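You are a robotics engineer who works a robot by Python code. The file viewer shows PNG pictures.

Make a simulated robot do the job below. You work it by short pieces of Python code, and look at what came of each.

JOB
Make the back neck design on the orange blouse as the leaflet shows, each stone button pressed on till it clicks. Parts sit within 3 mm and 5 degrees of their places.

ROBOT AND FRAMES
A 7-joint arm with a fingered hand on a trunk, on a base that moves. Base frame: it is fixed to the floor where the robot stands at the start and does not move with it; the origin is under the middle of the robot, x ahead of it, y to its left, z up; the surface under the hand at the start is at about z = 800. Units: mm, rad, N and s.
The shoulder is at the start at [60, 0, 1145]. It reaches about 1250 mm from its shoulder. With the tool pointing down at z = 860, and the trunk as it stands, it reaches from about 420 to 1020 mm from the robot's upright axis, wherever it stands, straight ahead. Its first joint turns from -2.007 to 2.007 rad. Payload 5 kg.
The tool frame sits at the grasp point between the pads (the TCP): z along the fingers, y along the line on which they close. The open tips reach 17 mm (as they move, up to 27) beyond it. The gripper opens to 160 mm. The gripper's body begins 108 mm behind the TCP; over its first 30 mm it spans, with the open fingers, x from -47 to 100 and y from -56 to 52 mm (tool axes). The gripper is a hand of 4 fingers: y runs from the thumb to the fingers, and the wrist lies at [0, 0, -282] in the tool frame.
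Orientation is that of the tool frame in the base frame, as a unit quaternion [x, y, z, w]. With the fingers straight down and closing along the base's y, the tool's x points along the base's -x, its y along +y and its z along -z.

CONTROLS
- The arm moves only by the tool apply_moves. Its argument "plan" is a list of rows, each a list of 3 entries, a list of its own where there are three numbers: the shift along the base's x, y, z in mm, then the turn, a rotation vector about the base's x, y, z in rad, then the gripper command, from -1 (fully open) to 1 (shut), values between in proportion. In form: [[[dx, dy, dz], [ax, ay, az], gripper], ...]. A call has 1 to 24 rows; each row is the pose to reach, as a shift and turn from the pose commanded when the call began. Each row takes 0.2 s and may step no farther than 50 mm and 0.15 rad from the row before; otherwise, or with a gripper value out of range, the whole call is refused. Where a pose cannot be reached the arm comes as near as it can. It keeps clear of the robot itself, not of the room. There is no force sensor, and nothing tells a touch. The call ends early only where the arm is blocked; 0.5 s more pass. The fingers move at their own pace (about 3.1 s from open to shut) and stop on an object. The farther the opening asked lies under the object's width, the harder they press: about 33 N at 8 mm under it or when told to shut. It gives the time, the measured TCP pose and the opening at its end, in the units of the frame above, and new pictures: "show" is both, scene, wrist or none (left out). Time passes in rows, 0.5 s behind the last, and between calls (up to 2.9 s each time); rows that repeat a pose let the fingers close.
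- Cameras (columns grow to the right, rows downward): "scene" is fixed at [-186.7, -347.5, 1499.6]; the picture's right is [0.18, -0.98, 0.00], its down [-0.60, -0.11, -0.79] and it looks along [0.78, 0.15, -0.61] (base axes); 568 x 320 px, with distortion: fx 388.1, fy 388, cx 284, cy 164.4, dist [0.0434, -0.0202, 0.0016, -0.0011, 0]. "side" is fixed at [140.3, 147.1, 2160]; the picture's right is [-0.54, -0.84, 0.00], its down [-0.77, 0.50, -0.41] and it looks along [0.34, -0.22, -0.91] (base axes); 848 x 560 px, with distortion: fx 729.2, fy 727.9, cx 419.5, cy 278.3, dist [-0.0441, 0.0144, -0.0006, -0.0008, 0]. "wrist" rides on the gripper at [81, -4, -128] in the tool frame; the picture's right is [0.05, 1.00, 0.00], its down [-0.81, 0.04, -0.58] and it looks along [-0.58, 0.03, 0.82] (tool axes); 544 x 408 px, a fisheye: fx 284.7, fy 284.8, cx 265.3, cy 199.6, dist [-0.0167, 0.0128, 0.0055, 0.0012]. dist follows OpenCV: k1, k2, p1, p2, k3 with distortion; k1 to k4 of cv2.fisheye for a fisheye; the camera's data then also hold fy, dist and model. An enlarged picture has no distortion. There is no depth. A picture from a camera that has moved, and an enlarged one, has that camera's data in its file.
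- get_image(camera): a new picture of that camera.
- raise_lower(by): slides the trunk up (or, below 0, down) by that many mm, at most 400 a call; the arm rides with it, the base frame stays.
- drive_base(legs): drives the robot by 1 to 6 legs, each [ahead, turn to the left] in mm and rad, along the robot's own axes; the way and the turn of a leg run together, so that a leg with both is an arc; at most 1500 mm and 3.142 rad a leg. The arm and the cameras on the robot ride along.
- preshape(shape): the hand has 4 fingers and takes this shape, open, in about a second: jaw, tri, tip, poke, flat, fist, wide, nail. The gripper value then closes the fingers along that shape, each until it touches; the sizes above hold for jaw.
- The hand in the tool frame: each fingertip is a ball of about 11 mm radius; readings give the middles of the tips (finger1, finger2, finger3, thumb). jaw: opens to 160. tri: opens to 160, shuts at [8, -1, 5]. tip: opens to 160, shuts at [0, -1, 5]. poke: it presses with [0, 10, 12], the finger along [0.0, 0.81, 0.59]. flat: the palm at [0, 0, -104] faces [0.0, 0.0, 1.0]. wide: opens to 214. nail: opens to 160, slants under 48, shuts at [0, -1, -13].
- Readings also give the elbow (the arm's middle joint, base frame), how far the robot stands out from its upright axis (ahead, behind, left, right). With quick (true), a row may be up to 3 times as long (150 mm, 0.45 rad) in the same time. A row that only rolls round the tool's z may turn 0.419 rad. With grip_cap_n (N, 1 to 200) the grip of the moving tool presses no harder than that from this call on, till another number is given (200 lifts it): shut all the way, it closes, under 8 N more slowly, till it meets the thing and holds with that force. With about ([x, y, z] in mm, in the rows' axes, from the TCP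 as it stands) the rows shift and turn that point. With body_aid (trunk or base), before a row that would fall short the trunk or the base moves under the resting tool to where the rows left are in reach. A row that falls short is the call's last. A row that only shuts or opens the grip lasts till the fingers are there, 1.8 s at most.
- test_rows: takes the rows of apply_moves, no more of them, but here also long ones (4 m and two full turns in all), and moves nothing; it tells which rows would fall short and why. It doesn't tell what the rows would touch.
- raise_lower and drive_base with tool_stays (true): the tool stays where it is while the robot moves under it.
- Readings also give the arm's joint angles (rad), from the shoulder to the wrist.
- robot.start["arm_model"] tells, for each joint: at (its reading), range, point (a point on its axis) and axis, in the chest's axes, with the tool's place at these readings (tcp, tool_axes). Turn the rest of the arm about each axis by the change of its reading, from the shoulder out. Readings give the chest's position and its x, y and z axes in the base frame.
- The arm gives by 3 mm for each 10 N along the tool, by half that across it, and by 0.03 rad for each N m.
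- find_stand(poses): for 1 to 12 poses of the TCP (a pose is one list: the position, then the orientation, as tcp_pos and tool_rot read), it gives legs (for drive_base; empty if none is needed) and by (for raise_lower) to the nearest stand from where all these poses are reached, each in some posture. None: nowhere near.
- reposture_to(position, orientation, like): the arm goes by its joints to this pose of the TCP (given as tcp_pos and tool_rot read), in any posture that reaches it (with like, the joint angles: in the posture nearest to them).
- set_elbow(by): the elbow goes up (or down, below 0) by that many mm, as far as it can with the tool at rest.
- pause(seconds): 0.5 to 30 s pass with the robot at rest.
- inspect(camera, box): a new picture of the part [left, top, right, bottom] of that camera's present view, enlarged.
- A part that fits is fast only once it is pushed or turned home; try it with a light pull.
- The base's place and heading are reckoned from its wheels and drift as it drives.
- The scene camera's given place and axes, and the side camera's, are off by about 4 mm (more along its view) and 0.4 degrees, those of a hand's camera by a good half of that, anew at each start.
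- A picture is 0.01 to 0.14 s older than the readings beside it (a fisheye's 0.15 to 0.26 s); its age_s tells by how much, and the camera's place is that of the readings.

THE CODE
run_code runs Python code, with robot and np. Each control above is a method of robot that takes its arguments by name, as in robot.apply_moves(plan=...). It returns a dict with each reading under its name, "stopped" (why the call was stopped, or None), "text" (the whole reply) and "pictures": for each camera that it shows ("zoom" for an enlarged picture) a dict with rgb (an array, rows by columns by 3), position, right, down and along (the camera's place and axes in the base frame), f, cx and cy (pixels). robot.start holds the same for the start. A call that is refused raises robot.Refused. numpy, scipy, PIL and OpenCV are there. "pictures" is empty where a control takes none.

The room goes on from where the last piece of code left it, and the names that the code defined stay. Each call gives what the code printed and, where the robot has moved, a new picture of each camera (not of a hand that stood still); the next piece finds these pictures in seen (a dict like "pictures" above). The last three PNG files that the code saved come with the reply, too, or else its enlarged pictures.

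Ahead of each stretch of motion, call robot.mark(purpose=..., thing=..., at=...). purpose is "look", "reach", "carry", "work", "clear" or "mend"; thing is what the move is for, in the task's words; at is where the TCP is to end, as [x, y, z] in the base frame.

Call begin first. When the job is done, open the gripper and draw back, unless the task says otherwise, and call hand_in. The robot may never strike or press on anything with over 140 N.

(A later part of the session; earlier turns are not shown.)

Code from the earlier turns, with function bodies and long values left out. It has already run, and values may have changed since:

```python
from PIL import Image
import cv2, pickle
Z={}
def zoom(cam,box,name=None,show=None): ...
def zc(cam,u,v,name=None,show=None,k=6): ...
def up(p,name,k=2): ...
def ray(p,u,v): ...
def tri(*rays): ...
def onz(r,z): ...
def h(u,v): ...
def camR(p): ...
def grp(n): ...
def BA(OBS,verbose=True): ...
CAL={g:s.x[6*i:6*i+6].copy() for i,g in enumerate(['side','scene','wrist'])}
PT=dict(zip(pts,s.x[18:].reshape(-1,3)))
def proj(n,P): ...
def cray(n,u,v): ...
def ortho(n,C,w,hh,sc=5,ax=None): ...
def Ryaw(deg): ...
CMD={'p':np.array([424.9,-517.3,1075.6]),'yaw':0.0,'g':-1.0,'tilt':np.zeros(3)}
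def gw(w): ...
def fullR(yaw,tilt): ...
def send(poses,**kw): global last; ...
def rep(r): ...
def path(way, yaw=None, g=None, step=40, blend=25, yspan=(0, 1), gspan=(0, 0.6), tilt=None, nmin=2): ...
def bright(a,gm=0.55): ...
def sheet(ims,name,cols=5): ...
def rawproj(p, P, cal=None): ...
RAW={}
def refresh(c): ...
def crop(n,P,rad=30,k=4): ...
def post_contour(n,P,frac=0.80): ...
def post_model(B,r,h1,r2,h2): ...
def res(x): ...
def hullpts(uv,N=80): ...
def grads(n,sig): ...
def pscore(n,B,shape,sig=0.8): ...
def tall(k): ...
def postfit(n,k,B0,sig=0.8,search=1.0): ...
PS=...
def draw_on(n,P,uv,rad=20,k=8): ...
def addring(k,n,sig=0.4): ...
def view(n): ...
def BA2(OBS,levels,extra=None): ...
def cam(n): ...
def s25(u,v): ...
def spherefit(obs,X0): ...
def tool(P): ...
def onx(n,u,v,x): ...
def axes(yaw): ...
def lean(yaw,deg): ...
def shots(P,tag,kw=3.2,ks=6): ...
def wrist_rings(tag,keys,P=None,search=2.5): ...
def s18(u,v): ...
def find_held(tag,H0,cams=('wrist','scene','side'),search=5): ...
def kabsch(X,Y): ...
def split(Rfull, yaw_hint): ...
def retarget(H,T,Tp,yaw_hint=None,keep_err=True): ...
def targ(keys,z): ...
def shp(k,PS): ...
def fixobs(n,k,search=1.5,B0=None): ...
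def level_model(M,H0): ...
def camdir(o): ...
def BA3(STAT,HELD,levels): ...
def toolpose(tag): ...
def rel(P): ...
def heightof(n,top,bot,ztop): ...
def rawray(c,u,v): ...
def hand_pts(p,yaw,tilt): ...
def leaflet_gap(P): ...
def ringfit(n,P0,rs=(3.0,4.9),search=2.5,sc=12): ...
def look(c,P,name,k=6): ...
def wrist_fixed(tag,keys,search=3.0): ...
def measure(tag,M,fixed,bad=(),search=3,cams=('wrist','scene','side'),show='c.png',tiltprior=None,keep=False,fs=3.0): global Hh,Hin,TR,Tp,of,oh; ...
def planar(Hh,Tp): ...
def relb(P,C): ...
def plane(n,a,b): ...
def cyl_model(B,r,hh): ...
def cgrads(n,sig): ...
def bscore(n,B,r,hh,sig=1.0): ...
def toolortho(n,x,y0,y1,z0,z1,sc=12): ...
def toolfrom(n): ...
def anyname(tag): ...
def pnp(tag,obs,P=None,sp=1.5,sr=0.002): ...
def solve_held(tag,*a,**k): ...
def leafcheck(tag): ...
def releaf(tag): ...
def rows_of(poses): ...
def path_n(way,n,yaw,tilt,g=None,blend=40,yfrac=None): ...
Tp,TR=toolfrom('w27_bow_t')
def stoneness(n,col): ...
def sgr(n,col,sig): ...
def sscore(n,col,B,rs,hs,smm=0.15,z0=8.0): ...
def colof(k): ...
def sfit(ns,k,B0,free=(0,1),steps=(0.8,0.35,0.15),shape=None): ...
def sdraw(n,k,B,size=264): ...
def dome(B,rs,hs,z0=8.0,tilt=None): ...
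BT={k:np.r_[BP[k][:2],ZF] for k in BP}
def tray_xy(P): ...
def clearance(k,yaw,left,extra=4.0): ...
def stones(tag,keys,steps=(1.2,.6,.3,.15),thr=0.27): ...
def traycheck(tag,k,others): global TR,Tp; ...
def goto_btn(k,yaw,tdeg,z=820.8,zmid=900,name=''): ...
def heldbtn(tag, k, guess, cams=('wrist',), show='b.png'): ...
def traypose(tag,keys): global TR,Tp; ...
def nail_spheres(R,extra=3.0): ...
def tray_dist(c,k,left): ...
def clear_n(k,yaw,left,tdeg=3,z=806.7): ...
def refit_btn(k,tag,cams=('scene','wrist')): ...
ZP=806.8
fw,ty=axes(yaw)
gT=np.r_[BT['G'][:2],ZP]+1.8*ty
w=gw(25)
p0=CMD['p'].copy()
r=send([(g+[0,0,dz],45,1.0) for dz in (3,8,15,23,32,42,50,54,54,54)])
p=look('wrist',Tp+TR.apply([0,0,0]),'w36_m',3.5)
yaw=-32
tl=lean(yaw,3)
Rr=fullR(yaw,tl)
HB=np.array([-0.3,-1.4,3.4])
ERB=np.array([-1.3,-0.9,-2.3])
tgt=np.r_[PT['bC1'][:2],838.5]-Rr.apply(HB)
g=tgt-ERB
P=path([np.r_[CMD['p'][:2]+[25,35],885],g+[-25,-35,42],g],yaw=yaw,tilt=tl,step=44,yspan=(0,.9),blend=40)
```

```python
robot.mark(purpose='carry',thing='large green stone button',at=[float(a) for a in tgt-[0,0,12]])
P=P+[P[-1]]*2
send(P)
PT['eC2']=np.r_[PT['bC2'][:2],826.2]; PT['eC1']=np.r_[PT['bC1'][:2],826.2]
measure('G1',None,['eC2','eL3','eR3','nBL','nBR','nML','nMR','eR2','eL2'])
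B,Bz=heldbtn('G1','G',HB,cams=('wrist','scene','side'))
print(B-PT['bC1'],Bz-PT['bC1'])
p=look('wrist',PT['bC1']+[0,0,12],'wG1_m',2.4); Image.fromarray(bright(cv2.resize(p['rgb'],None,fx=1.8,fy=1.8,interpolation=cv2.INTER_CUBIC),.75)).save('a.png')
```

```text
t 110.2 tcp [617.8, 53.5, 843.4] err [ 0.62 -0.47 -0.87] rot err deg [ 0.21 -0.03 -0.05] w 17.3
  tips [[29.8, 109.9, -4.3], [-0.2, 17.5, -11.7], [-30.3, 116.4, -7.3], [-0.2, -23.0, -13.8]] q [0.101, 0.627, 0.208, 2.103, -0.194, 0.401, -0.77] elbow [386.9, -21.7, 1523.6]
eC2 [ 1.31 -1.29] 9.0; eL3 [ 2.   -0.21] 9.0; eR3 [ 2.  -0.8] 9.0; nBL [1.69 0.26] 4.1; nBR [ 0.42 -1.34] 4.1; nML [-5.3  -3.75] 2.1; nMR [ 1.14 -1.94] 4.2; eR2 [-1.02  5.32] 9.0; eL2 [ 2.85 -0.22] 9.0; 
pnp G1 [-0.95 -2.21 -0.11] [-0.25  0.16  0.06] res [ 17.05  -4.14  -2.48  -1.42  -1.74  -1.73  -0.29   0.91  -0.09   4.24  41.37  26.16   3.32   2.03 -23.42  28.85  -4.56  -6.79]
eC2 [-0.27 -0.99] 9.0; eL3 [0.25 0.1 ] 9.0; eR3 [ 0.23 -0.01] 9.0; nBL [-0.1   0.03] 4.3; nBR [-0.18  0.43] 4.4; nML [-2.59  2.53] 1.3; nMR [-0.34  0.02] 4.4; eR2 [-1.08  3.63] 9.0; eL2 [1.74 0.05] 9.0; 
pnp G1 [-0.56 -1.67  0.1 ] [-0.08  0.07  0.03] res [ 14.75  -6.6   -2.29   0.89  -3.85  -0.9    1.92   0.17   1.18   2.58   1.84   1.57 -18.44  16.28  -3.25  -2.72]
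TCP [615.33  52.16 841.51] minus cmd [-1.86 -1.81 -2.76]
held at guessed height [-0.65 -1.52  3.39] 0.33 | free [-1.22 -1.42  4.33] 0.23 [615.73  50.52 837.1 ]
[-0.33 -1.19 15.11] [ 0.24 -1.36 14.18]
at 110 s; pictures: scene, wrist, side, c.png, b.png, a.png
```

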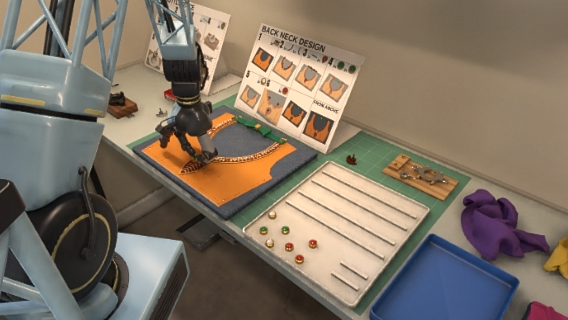

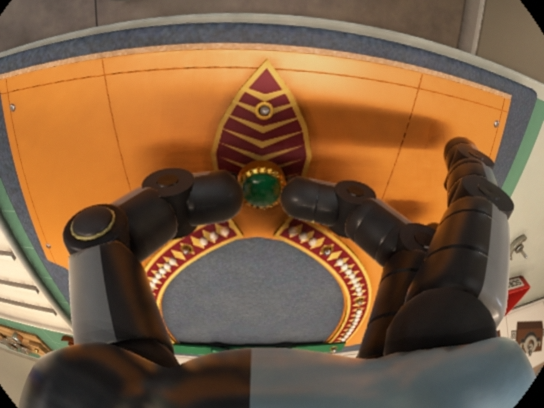

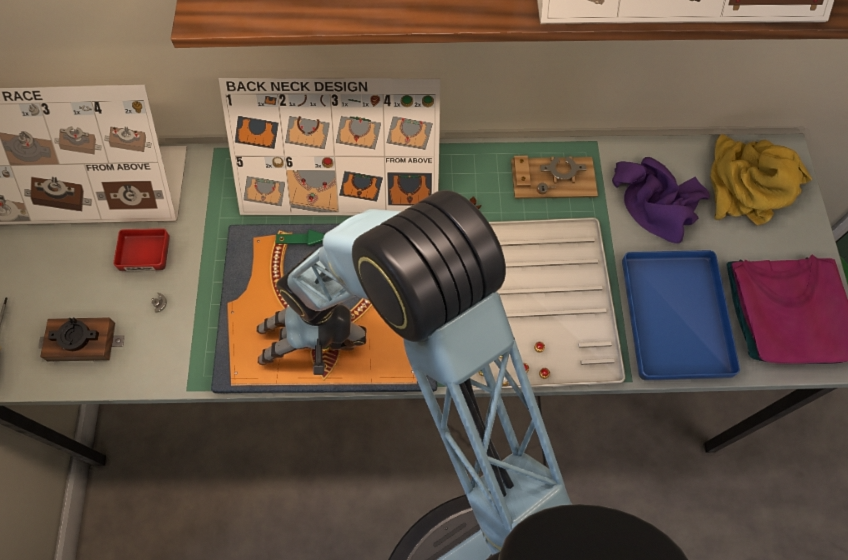

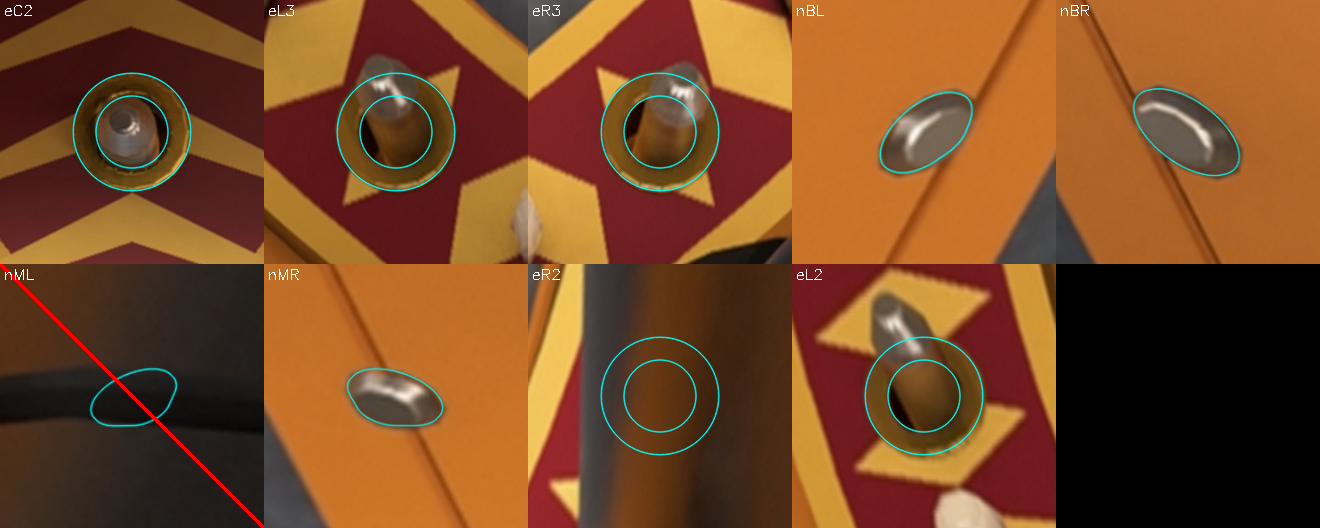

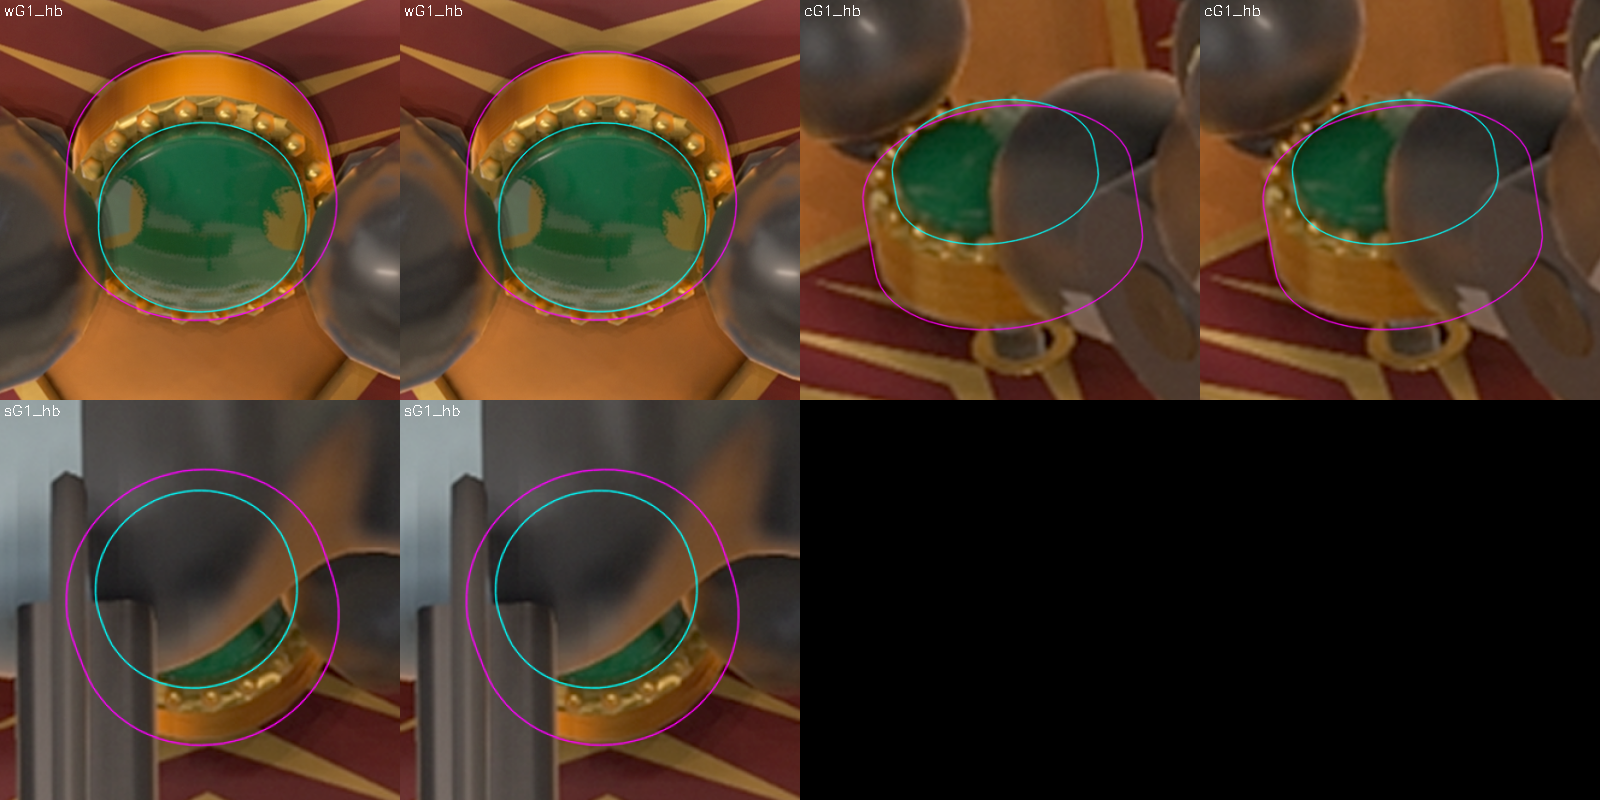

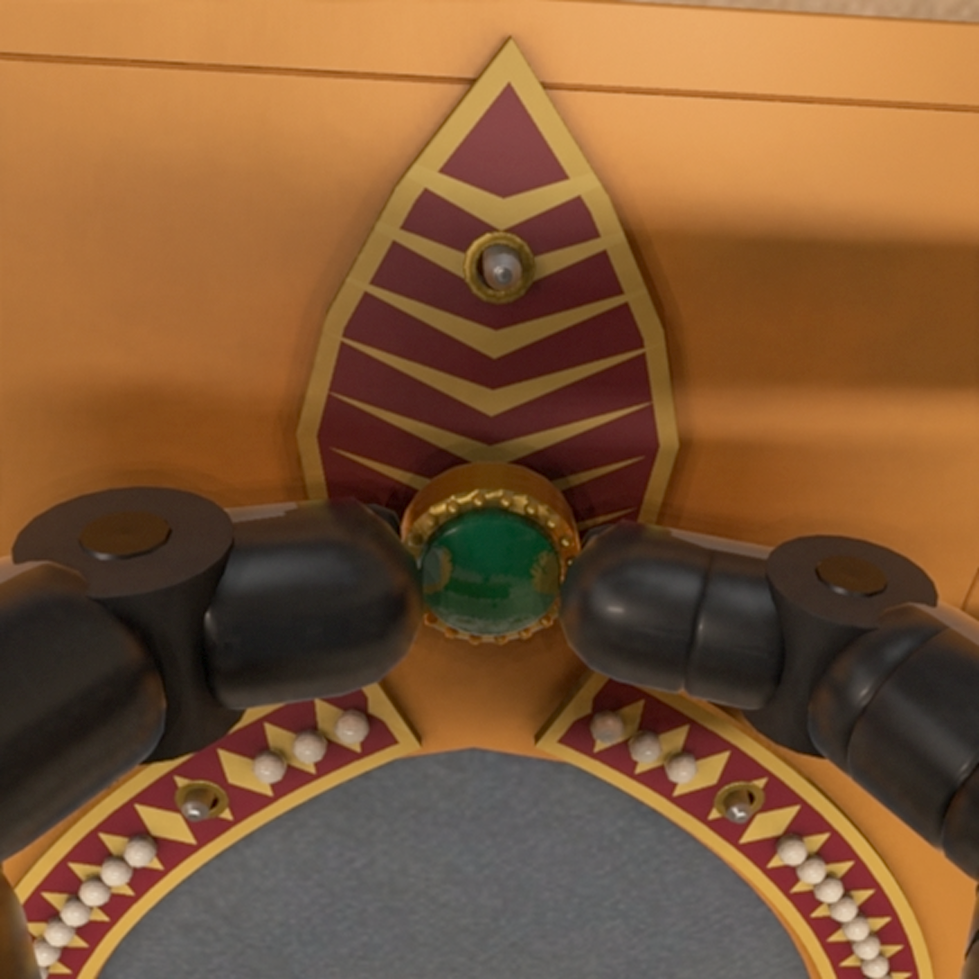

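```python
print(PS)
measure('G1',None,['bC2','bL3','bR3','nBL','nBR','nMR','bL2'])
B,Bz=heldbtn('G1','G',HB,cams=('wrist','scene'))
print(B-PT['bC1'],Bz-PT['bC1'])
for k in ['eC2','eL3','eR3','eL2']:
    n='wG1_'+k; look('wrist',PT[k],n); Q,uv,im=ringfit(n,PT[k]); print(k,Q-PT[k])
```

```text
[np.float64(2.4573951206770115), np.float64(6.064699277043374), np.float64(9.254775290317806), np.float64(1.3924387201302975), np.float64(1.6044185783045255)]
bC2 [ 0.91 -1.68] 2.3; bL3 [-0.56  0.63] 1.5; bR3 [ 2.13 -2.71] 2.1; nBL [1.69 0.26] 4.3; nBR [ 0.42 -1.34] 4.0; nMR [ 1.12 -1.93] 4.2; bL2 [ 0.12 -1.59] 1.5; 
pnp G1 [ 1.68 -1.35  0.3 ] [ 0.1  -0.27 -0.06] res [ 0.7  -0.9   0.27 -6.62  0.21  0.7   0.18  5.69 -1.62  0.15]
bC2 [ 0.02 -0.05] 2.2; bL3 [1.47 1.06] 2.4; bR3 [ 0.73 -0.62] 2.2; nBL [-0.07 -0.  ] 4.4; nBR [-0.28  0.57] 3.9; nMR [0.08 0.15] 4.4; bL2 [-1.44  1.18] 1.5; 
pnp G1 [ 1.55 -0.97  0.49] [ 0.26 -0.26 -0.08] res [  1.56  -0.62 -13.71  -2.77   0.51  -5.11   1.53   1.16   0.93   4.56  -3.75   1.53]
TCP [615.96  53.23 841.21] minus cmd [-1.22 -0.74 -3.06]
held at guessed height [-0.62 -1.49  3.39] 0.33 | free [-1.8  -1.45  5.19] 0.28 [616.82  51.28 835.94]
[ 0.27 -0.08 14.81] [ 1.33 -0.6  13.01]
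eC2 [0.43 0.15 0.  ]
eL3 [-0.44  1.25  0.  ]
eR3 [0.4  1.41 0.  ]
eL2 [-1.58  1.1   0.  ]
at 110 s; pictures: c.png, b.png
```

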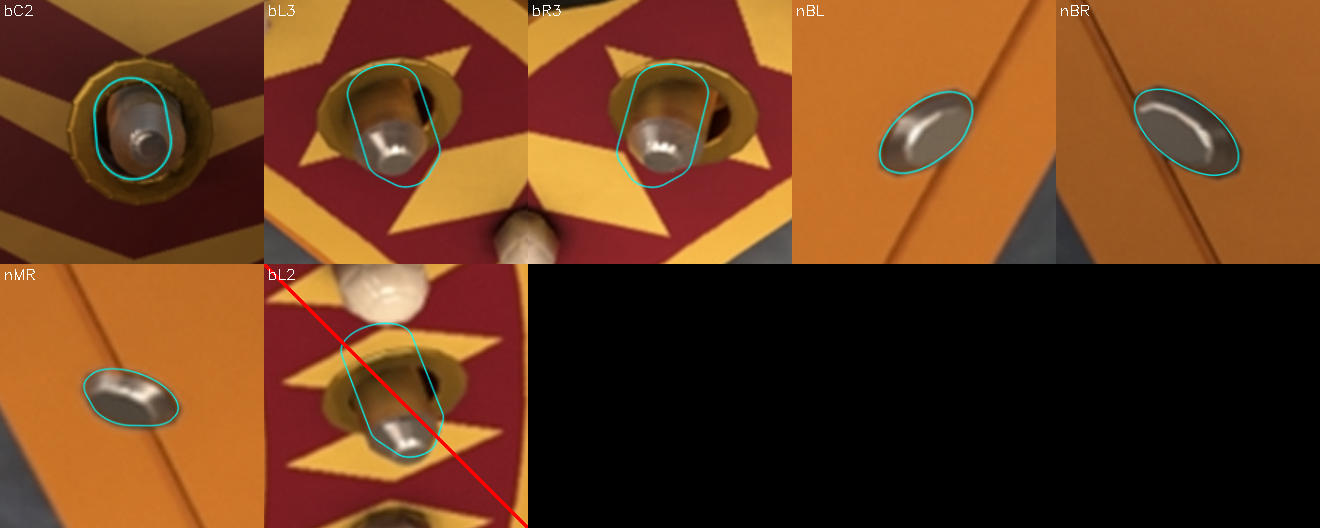

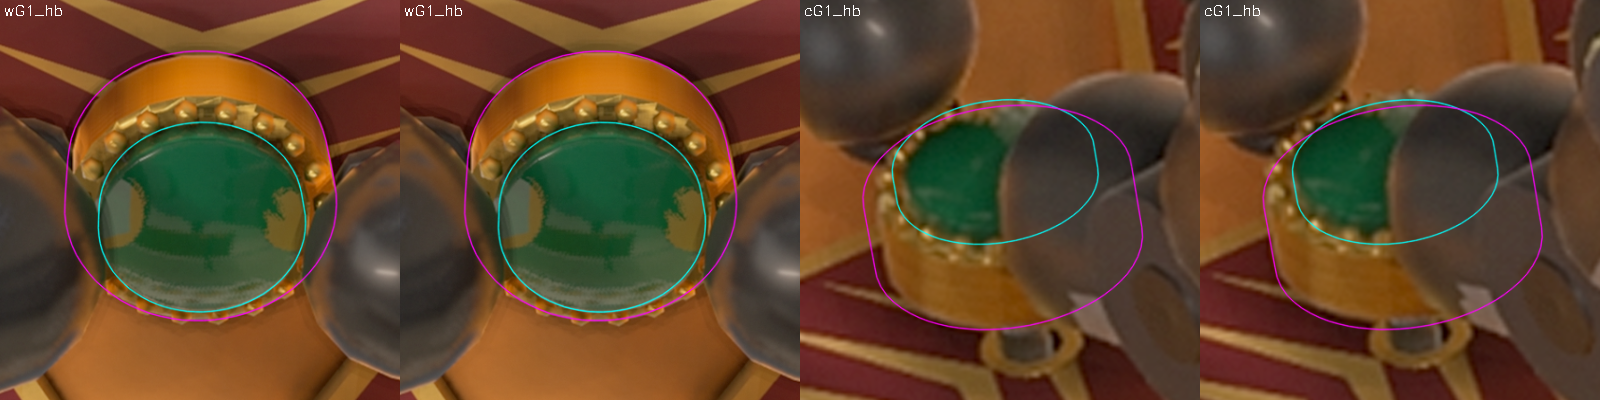

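```python
def gcol(n,sig):
    key=('gc',round(sig,1))
    p=Z[n]
    if key not in p:
        f=cv2.GaussianBlur(np.sqrt(p['rgb'].astype(np.float32)),(0,0),sig)
        p[key]=(cv2.Sobel(f,-1,1,0)/8,cv2.Sobel(f,-1,0,1)/8)
    return p[key]
def edge_sc(n,uv,nn,sig):
    gx,gy=gcol(n,sig); X=uv[...,0].astype(np.float32); Y=uv[...,1].astype(np.float32)
    sh=X.shape; X=X.reshape(-1,sh[-1]); Y=Y.reshape(-1,sh[-1])
    g=cv2.remap(gx,X,Y,cv2.INTER_LINEAR)*nn[:,0,None]+cv2.remap(gy,X,Y,cv2.INTER_LINEAR)*nn[:,1,None]
    return np.sqrt(np.linalg.norm(g,axis=-1)).reshape(sh)
def circ(B,r,z,m=48):
    t=np.linspace(0,2*np.pi,m,endpoint=False); return B+np.c_[r*np.cos(t),r*np.sin(t),np.full(m,z)]
def tipcurves(n,k,B):
    r,h1,r2,h2=shp(k,PS); zp=h1-2.8
    allp=np.r_[circ(B,r,zp),circ(B,r,h1),circ(B,r2,h2)]
    P1,N1=hullpts(proj(n,allp),80)
    c_lo=proj(n,B+[0,0,zp]); c_hi=proj(n,B+[0,0,h2]); ax=c_hi-c_lo; L=np.linalg.norm(ax)
    o,R=cam(n); pxmm=Z[n]['f']/((B-o)@R[:,2])
    keep=((P1-c_lo)@ax/L>0.1*pxmm) if L>1.2*pxmm else np.ones(len(P1),bool)
    P2,N2=hullpts(proj(n,circ(B,r2,h2)),30)
    return np.r_[P1[keep],P2],np.r_[N1[keep],N2],pxmm
def tipfit(n,k,search=2.0,B0=None):
    B0=PT[k] if B0 is None else B0
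    P,Nn,pxmm=tipcurves(n,k,B0); zt=shp(k,PS)[1]+.5
    c=proj(n,B0+[0,0,zt]); J=np.c_[proj(n,B0+[1,0,zt])-c,proj(n,B0+[0,1,zt])-c]
    b=np.zeros(2)
    for s,st,sg in ((search,.12,.18),(.2,.03,.1)):
        g=np.arange(-s,s+1e-6,st); D=np.stack(np.meshgrid(g,g),-1).reshape(-1,2)+b
        S=edge_sc(n,P[None]+(D@J.T)[:,None,:],Nn,max(.8,sg*pxmm)).mean(-1); b=D[S.argmax()]
    B=B0+np.r_[b,0]; P,_,_=tipcurves(n,k,B)
    rad=int(8*pxmm)+1; kk=max(1,int(round(132/rad))); C=B+[0,0,zt-1]; im=bright(crop(n,C,rad,kk),.75).copy(); cc=proj(n,C)
    for q in P: cv2.circle(im,tuple(((q-cc+rad)*kk*16).astype(int)),10,(0,255,255),-1,cv2.LINE_AA,4)
    return B,float(S.max()*np.sqrt(max(.8,.1*pxmm))),cv2.resize(im,(264,264)),pxmm,zt
def pose2(tag,keys,search=3.0,show='c.png',fresh=True):
    global Tp,TR
    if fresh:
        for c in ['side','scene','wrist']: refresh(c)
        CAL.pop('w'+tag,None)
    for ps in range(2):
        ob=[];ims=[]
        for k in keys:
            n='w%s_%s'%(tag,k); look('wrist',PT[k],n); s=search if ps==0 else 1.0
            if k[0]=='b':
                B,sc,im,pxmm,zt=tipfit(n,k,s); PT['t'+k[1:]]=PT[k]+[0,0,zt]; o=('t'+k[1:],n,*proj(n,B+[0,0,zt]),max(.5,.12*pxmm)); ok=sc>.35
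            elif k[0]=='e':
                B,uv,im=ringfit(n,PT[k],search=s); o_,R=cam(n); pxmm=Z[n]['f']/((B-o_)@R[:,2]); o=(k,n,*uv,max(.5,.25*pxmm)); ok=True; sc=9
            elif k[0]=='k':
                B,sc=sfit([n],k[1:],PT[k]-[0,0,9],steps=(1.2,.6,.3,.15) if ps==0 else (.4,.15)); im=sdraw(n,k[1:],B); B=B+[0,0,9]; o_,R=cam(n); pxmm=Z[n]['f']/((B-o_)@R[:,2]); o=(k,n,*proj(n,B),max(.5,.3*pxmm)); ok=sc>.25
            else:
                B,o,im=fixobs(n,k,s); o_,R=cam(n); pxmm=Z[n]['f']/((B-o_)@R[:,2]); sc=pscore(n,B,shp(k,PS),max(.8,pxmm*.2))*np.sqrt(max(.8,pxmm*.2)); ok=sc>2.8; o=o[:4]+(max(.5,.15*pxmm),)
            if ok: ob.append(o)
            else: cv2.line(im,(0,0),(263,263),(255,0,0),2)
            cv2.putText(im,k,(3,15),0,.5,(255,255,255),1); ims.append(im); print(k,(B-PT[k])[:2],round(float(sc),2),end='; ')
        print(); Tp,TR=pnp(tag,ob,sp=1.5,sr=0.002)
    sheet(ims,show,5); print('TCP',Tp,'minus cmd',Tp-CMD['p'])
pose2('G1',['bC2','bL3','bR3','nBL','nBR','nMR','bL2'])
B,Bz=heldbtn('G1','G',HB,cams=('wrist','scene'))
print(B-PT['bC1'],Bz-PT['bC1'])
for k in ['eC2','eL3','eR3','eL2']:
    n='wG1_'+k; look('wrist',PT[k],n); Q,uv,im=ringfit(n,PT[k]); print(k,Q-PT[k])
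```

```text
bC2 [ 1.18 -0.77] 0.89; bL3 [ 2.23 -0.86] 0.97; bR3 [ 1.54 -1.34] 0.93; nBL [1.69 0.26] 4.28; nBR [ 0.42 -1.34] 3.98; nMR [ 1.13 -1.93] 4.32; bL2 [ 2.8  -0.83] 1.03; 
pnp G1 [ 0.12 -1.34  0.2 ] [ 0.03 -0.02 -0.03] res [ 0.47 -0.37 -0.29 -1.12 -0.31  0.29  0.47  0.41  0.49  1.05 -0.78 -0.04 -0.02 -0.02]
bC2 [ 0.06 -0.09] 0.9; bL3 [ 0.18 -0.06] 0.96; bR3 [0.   0.06] 0.92; nBL [-0.1  -0.06] 4.36; nBR [-0.1  0.1] 4.09; nMR [0.07 0.08] 4.24; bL2 [0. 0.] 1.04; 
pnp G1 [ 0.13 -1.38  0.19] [ 0.03 -0.02 -0.03] res [ 0.42 -0.63 -0.11 -1.02 -0.37  0.29  0.38  0.56  0.41  1.14 -0.64 -0.02 -0.06 -0.01]
TCP [615.59  52.53 841.48] minus cmd [-1.59 -1.44 -2.79]
held at guessed height [-0.6  -1.51  3.39] 0.33 | free [-1.43 -1.46  4.66] 0.29 [616.14  50.75 836.75]
[-0.11 -0.79 15.09] [ 0.65 -1.13 13.82]
eC2 [ 0.15 -0.59  0.  ]
eL3 [0.03 0.6  0.  ]
eR3 [0.46 0.54 0.  ]
eL2 [0.11 0.47 0.  ]
at 110 s; pictures: c.png, b.png
```

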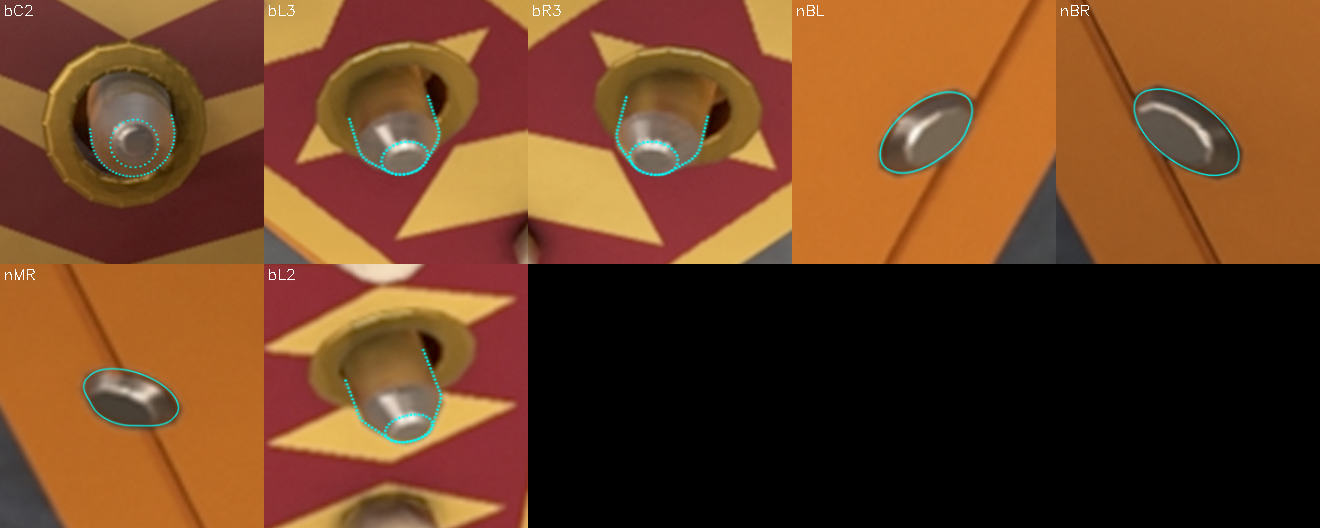

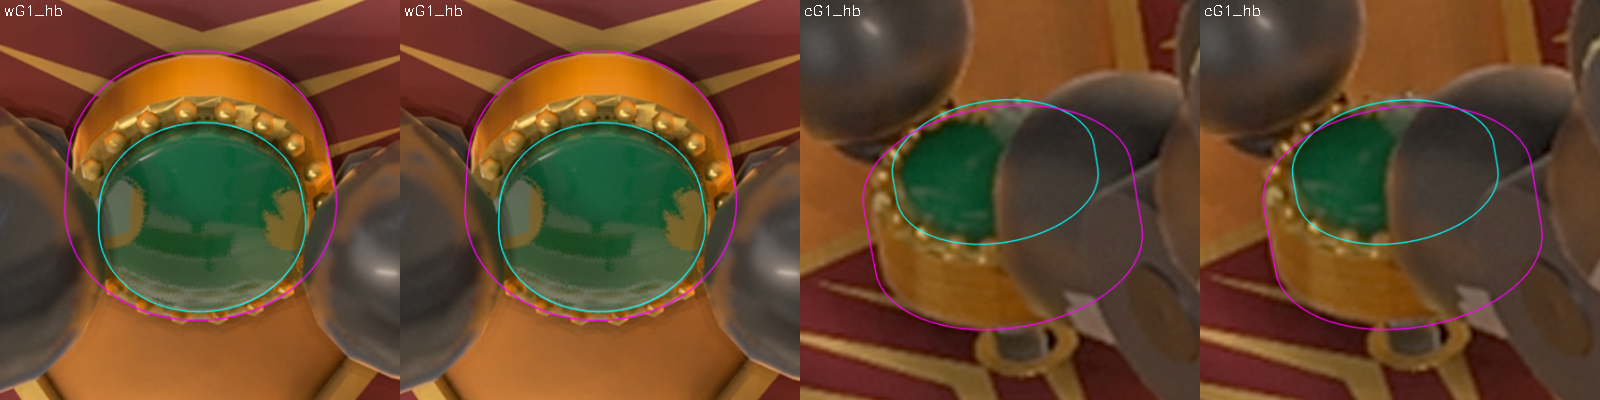

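```python
def rimcurve(n,B,R,half=62):
    # near-side arc of the lower rim as seen from the camera
    o,_=cam(n); a0=np.arctan2(*(o-B)[[1,0]]); return a0
def arcs(n,B,R,z,a1,a2,m=40):
    a0=rimcurve(n,B,R); t=a0+np.radians(np.linspace(a1,a2,m)); P=proj(n,B+np.c_[R*np.cos(t),R*np.sin(t),np.full(m,z)])
    T=np.gradient(P,axis=0); Nn=np.c_[T[:,1],-T[:,0]]; return P,Nn/np.linalg.norm(Nn,axis=1)[:,None]
def bscore(ns,k,B,R,spans,smm=.15,wd=1.0):
    t=0
    for n,sp in zip(ns,spans):
        o,Rm=cam(n); pxmm=Z[n]['f']/((B-o)@Rm[:,2]); P,Nn=arcs(n,B,R,0,*sp); t+=edge_sc(n,P[None],Nn,max(.8,smm*pxmm)).mean()*np.sqrt(max(.8,smm*pxmm))
    return t
ns=['wG1_hb','cG1_hb']; spans=[(-70,70),(-80,10)]
Bw=B.copy(); o,_=cam('wG1_hb'); d=(Bw+[0,0,9]-o); d/=-d[2]
ims=[]
for R in (12.5,12.75,13):
    print(R,[ (dz,round(float(bscore(ns[:1],'G',Bw+d*dz,R,spans[:1])),2),round(float(bscore(ns[1:],'G',Bw+d*dz,R,spans[1:])),2)) for dz in np.arange(-1,2.6,.25)])
for n,sp in zip(ns,spans):
  for dz in (0,1.25):
    Q=Bw+d*dz; o,Rm=cam(n); pxmm=Z[n]['f']/((Q-o)@Rm[:,2]); rad=int(19*pxmm); kk=max(1,int(round(330/rad))); C=Q+[0,0,4]
    im=bright(crop(n,C,rad,kk),.7).copy(); cc=proj(n,C)
    for z in (0,8):
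        for q in arcs(n,Q,12.75,z,-180,180,60)[0]: cv2.circle(im,tuple(((q-cc+rad)*kk*16).astype(int)),16,(0,255,255),-1,cv2.LINE_AA,4)
    ims.append(cv2.resize(im,(660,660)))
sheet(ims,'a.png',2)
```

```text
12.5 [(np.float64(-1.0), 1.36, 0.91), (np.float64(-0.75), 1.34, 0.98), (np.float64(-0.5), 1.3, 1.04), (np.float64(-0.25), 1.25, 1.09), (np.float64(0.0), 1.19, 1.1), (np.float64(0.25), 1.13, 1.11), (np.float64(0.5), 1.06, 1.1), (np.float64(0.75), 1.01, 1.08), (np.float64(1.0), 0.96, 1.06), (np.float64(1.25), 0.93, 1.03), (np.float64(1.5), 0.9, 0.99), (np.float64(1.75), 0.88, 0.94), (np.float64(2.0), 0.87, 0.88), (np.float64(2.25), 0.85, 0.82), (np.float64(2.5), 0.83, 0.79)]
12.75 [(np.float64(-1.0), 0.99, 1.0), (np.float64(-0.75), 1.06, 1.04), (np.float64(-0.5), 1.14, 1.08), (np.float64(-0.25), 1.21, 1.09), (np.float64(0.0), 1.27, 1.08), (np.float64(0.25), 1.32, 1.06), (np.float64(0.5), 1.35, 1.02), (np.float64(0.75), 1.35, 1.0), (np.float64(1.0), 1.35, 0.96), (np.float64(1.25), 1.32, 0.92), (np.float64(1.5), 1.28, 0.88), (np.float64(1.75), 1.23, 0.83), (np.float64(2.0), 1.17, 0.78), (np.float64(2.25), 1.11, 0.75), (np.float64(2.5), 1.05, 0.71)]
13 [(np.float64(-1.0), 0.65, 1.1), (np.float64(-0.75), 0.68, 1.1), (np.float64(-0.5), 0.71, 1.08), (np.float64(-0.25), 0.74, 1.05), (np.float64(0.0), 0.79, 1.0), (np.float64(0.25), 0.83, 0.96), (np.float64(0.5), 0.89, 0.92), (np.float64(0.75), 0.95, 0.87), (np.float64(1.0), 1.02, 0.83), (np.float64(1.25), 1.1, 0.79), (np.float64(1.5), 1.17, 0.76), (np.float64(1.75), 1.23, 0.74), (np.float64(2.0), 1.29, 0.72), (np.float64(2.25), 1.32, 0.69), (np.float64(2.5), 1.34, 0.65)]
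at 110 s; pictures: a.png
```

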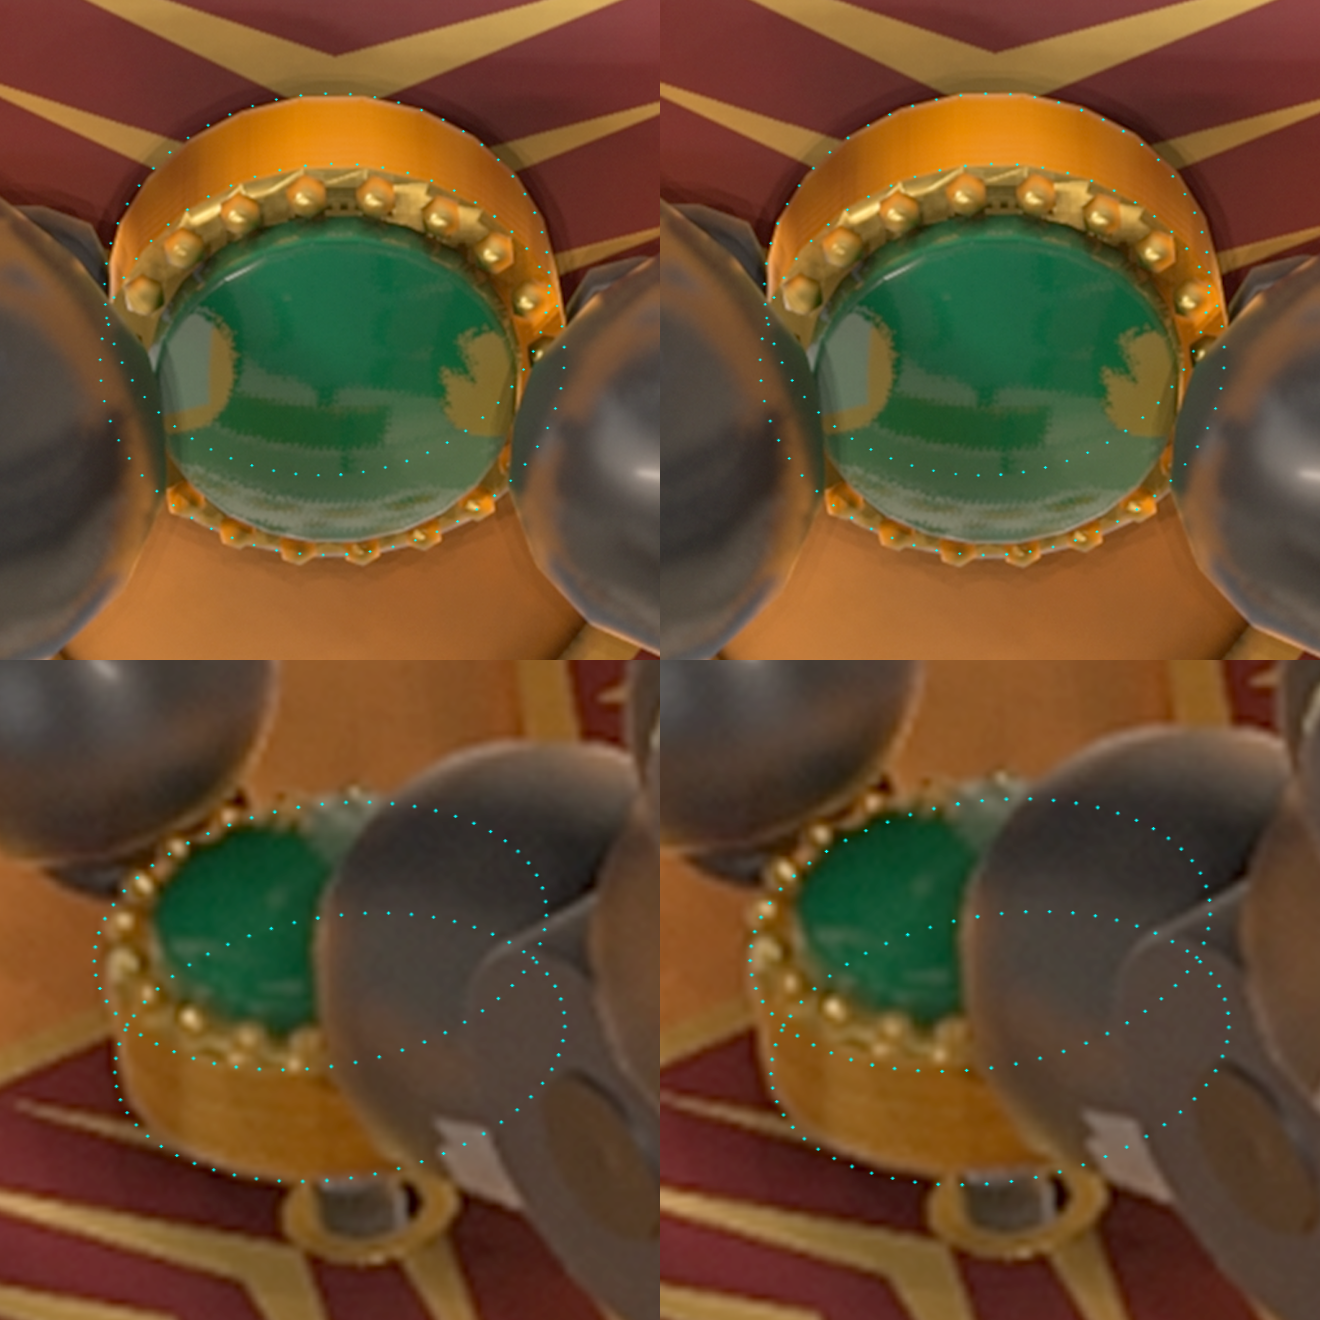

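```python
c0=CMD['p']+[0.1,0.8,0]
robot.mark(purpose='carry',thing='large green stone button',at=[float(a) for a in Tp+[0.1,0.8,-12.3]])
P=[(c0+[0,0,-dz],CMD['yaw'],1.0) for dz in (2,4.5,7,9,11,12.3,12.3,12.3)]
send(P)
pose2('G2',['bC2','bL3','bR3','nBL','nBR','nMR','bL2'])
B,Bz=heldbtn('G2','G',HB,cams=('wrist','scene'))
print(B-PT['bC1'],Bz-PT['bC1'])
def seatview(tag,k,post,zs,cams=('wrist','scene','side'),name='a.png',size=520,fit=True):
    R=12.6 if k=='G' else 9.7; ims=[]
    for c in cams:
        n='%s%s_sv%s'%({'wrist':'w','scene':'c','side':'s'}[c],tag,post); Q=np.r_[PT['b'+post][:2],zs]; look(c,Q+[0,0,5],n,6 if c=='wrist' else 8)
        o,Rm=cam(n); pxmm=Z[n]['f']/((Q-o)@Rm[:,2]); rad=int((R+8)*pxmm); kk=max(1,int(round(size/2/rad))); C=Q+[0,0,4]
        im=bright(crop(n,C,rad,kk),.7).copy(); cc=proj(n,C)
        for z,a in ((0,90),(8,180)):
            for q in arcs(n,Q,R,z,-a,a,a//4)[0]: cv2.circle(im,tuple(((q-cc+rad)*kk*16).astype(int)),16,(0,255,255),-1,cv2.LINE_AA,4)
        ims.append(cv2.resize(im,(size,size)))
    if name: sheet(ims,name,3)
    return ims
seatview('G2','G','C1',826.2,cams=('wrist','scene'),size=660);
```

```text
t 111.9 tcp [617.6, 53.4, 830.3] err [ 0.32 -1.37 -1.67] rot err deg [0.16 0.22 0.07] w 17.3
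  tips [[29.8, 109.9, -4.3], [-0.2, 17.5, -11.7], [-30.3, 116.4, -7.3], [-0.2, -23.0, -13.8]] q [0.093, 0.648, 0.197, 2.103, -0.199, 0.379, -0.764] elbow [395.4, -23.9, 1519.7]
bC2 [0.13 0.37] 1.0; bL3 [-0.53  0.16] 0.95; bR3 [-0.62  1.09] 0.92; nBL [ 0.11 -0.47] 4.3; nBR [0.17 1.58] 4.25; nMR [-0.52  2.12] 4.33; bL2 [-0.65 -0.08] 1.0; 
pnp G2 [-0.39  0.38 -0.65] [ 0.01  0.04 -0.16] res [ 0.26 -0.82  0.26 -0.13 -1.13  0.91  0.74  0.2   1.27  0.75 -0.78  0.33 -0.37 -0.97]
bC2 [ 0.09 -0.09] 0.99; bL3 [ 0.   -0.03] 0.95; bR3 [-0.06  0.18] 0.9; nBL [-0.1  -0.11] 4.39; nBR [-0.15 -0.04] 4.1; nMR [0.   0.18] 4.21; bL2 [ 0.21 -0.03] 0.99; 
pnp G2 [-0.39  0.36 -0.65] [ 0.    0.04 -0.16] res [ 0.25 -1.01  0.16 -0.08 -0.97  0.85  0.77  0.26  1.27  0.83 -0.81  0.38 -0.37 -0.96]
TCP [615.1   53.55 830.6 ] minus cmd [-2.18 -1.22 -1.37]
held at guessed height [-0.65 -1.28  3.4 ] 0.31 | free [-1.84 -1.33  5.38] 0.28 [616.09  51.71 825.15]
[-0.44  0.41  4.2 ] [ 0.6  -0.17  2.22]
at 112 s; pictures: scene, wrist, side, c.png, b.png, a.png
```

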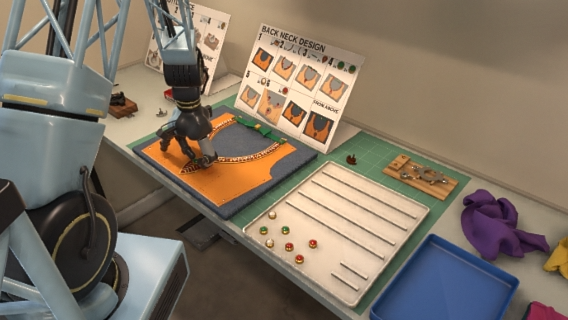

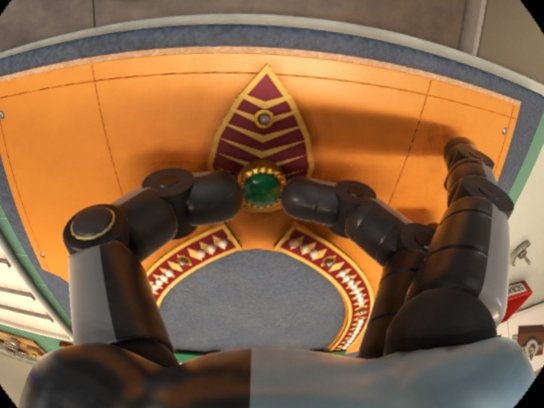

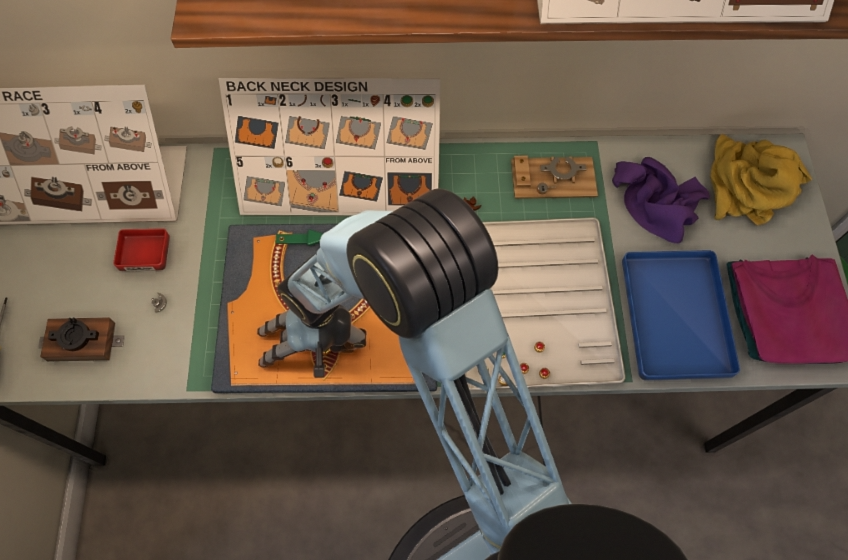

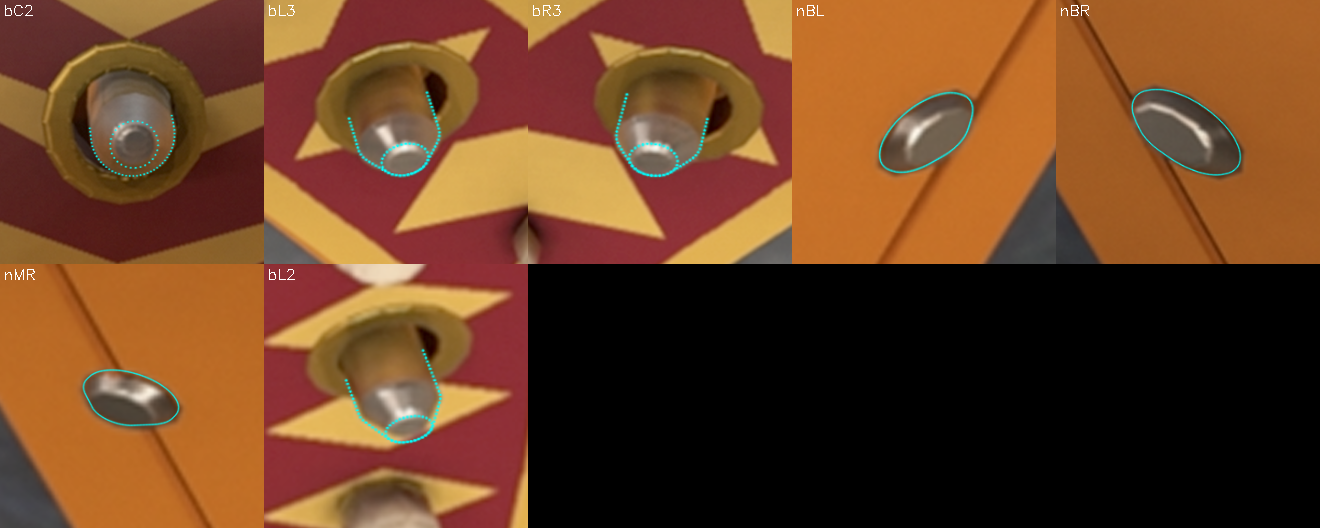

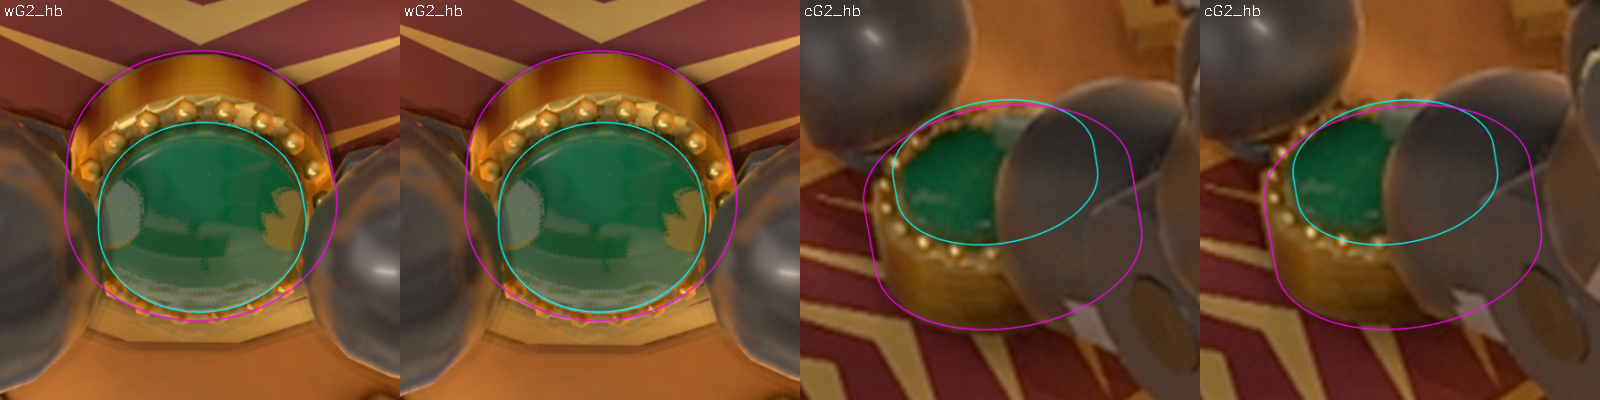

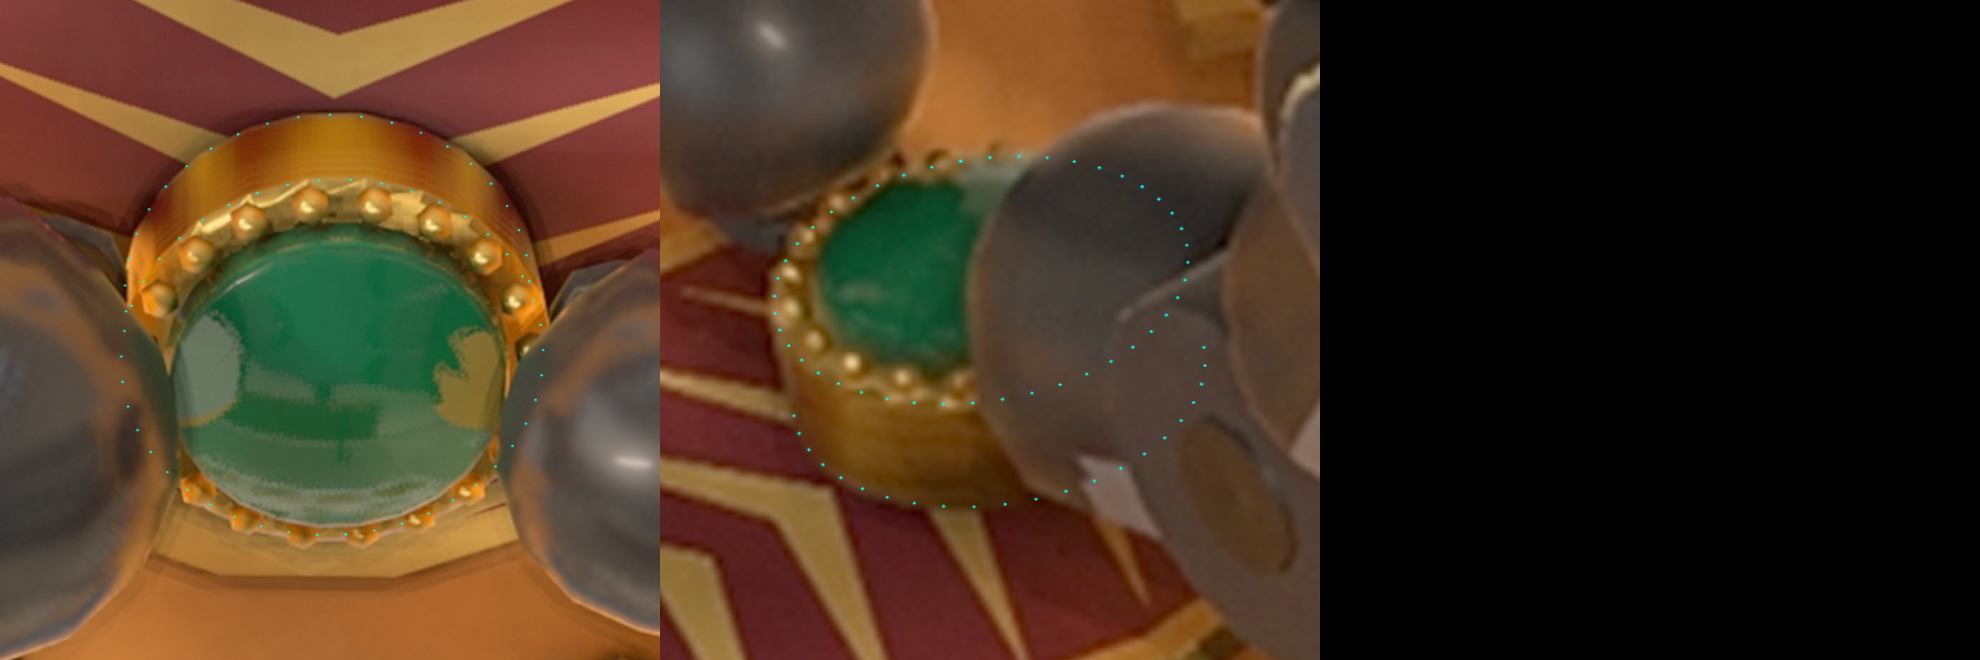

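```python
c1=CMD['p'].copy()
robot.mark(purpose='work',thing='large green stone button',at=[float(a) for a in Tp+[0,0,-1]])
P=[(c1+[0,0,-dz],CMD['yaw'],1.0) for dz in (1.7,3.5,5,5,5)]
send(P)
pose2('G3',['bC2','bL3','bR3','nBL','nBR','nMR','bL2'])
B,Bz=heldbtn('G3','G',HB,cams=('wrist','scene'))
print(B-PT['bC1'],Bz-PT['bC1'])
i1=seatview('G3','G','C1',826.2,cams=('wrist','scene'),size=660,name='a.png');
def hfit(n,k,post,z0=826.2):
    B,sc=sfit([n],k,np.r_[PT['b'+post][:2],z0],free=(2,),steps=(.8,.4,.2)); return round(B[2],2),round(sc,2)
for n in ['wG2_svC1','wG3_svC1','cG2_svC1','cG3_svC1']: print(n,hfit(n,'G','C1'))
```

```text
t 113.0 tcp [617.2, 54.1, 829.8] err [-0.08 -0.67  2.83] rot err deg [0.13 0.11 0.07] w 19.3
  tips [[29.8, 109.9, -4.3], [0.6, 19.1, -12.4], [-30.3, 116.4, -7.3], [0.2, -23.6, -15.6]] q [0.091, 0.649, 0.195, 2.103, -0.201, 0.375, -0.763] elbow [396.9, -21.5, 1513.4]
bC2 [ 0.64 -0.02] 0.99; bL3 [ 0.22 -0.11] 0.96; bR3 [0.28 0.4 ] 0.9; nBL [ 0.48 -0.61] 4.45; nBR [0.4  0.29] 3.97; nMR [0.3  0.63] 4.25; bL2 [-0.2  -0.17] 0.97; 
pnp G3 [-0.5  -0.43 -0.63] [-0.05  0.08 -0.05] res [ 0.37 -0.59  0.17 -0.4  -1.16  0.5   0.75  0.03  1.37  0.77 -0.83  0.34 -0.41 -0.38]
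bC2 [ 0.06 -0.09] 0.99; bL3 [ 0.06 -0.03] 0.95; bR3 [0.03 0.15] 0.9; nBL [-0.07 -0.11] 4.42; nBR [-0.15 -0.03] 3.91; nMR [0.01 0.17] 4.33; bL2 [0.12 0.  ] 0.98; 
pnp G3 [-0.5  -0.44 -0.64] [-0.05  0.09 -0.05] res [ 0.44 -0.74  0.04 -0.32 -1.19  0.38  0.76  0.12  1.35  0.85 -0.81  0.41 -0.32 -0.42]
TCP [614.97  53.39 828.98] minus cmd [-2.31 -1.39  2.01]
held at guessed height [-1.38 -1.15  3.41] 0.35 | free [-1.74 -1.17  3.96] 0.28 [615.93  51.67 824.96]
[ 0.14 -0.03  2.58] [ 0.44 -0.21  2.03]
wG2_svC1 (np.float64(826.13), np.float64(0.35))
wG3_svC1 (np.float64(825.72), np.float64(0.37))
cG2_svC1 (np.float64(825.17), np.float64(0.22))
cG3_svC1 (np.float64(825.08), np.float64(0.22))
at 113 s; pictures: scene, wrist, side, c.png, b.png, a.png
```

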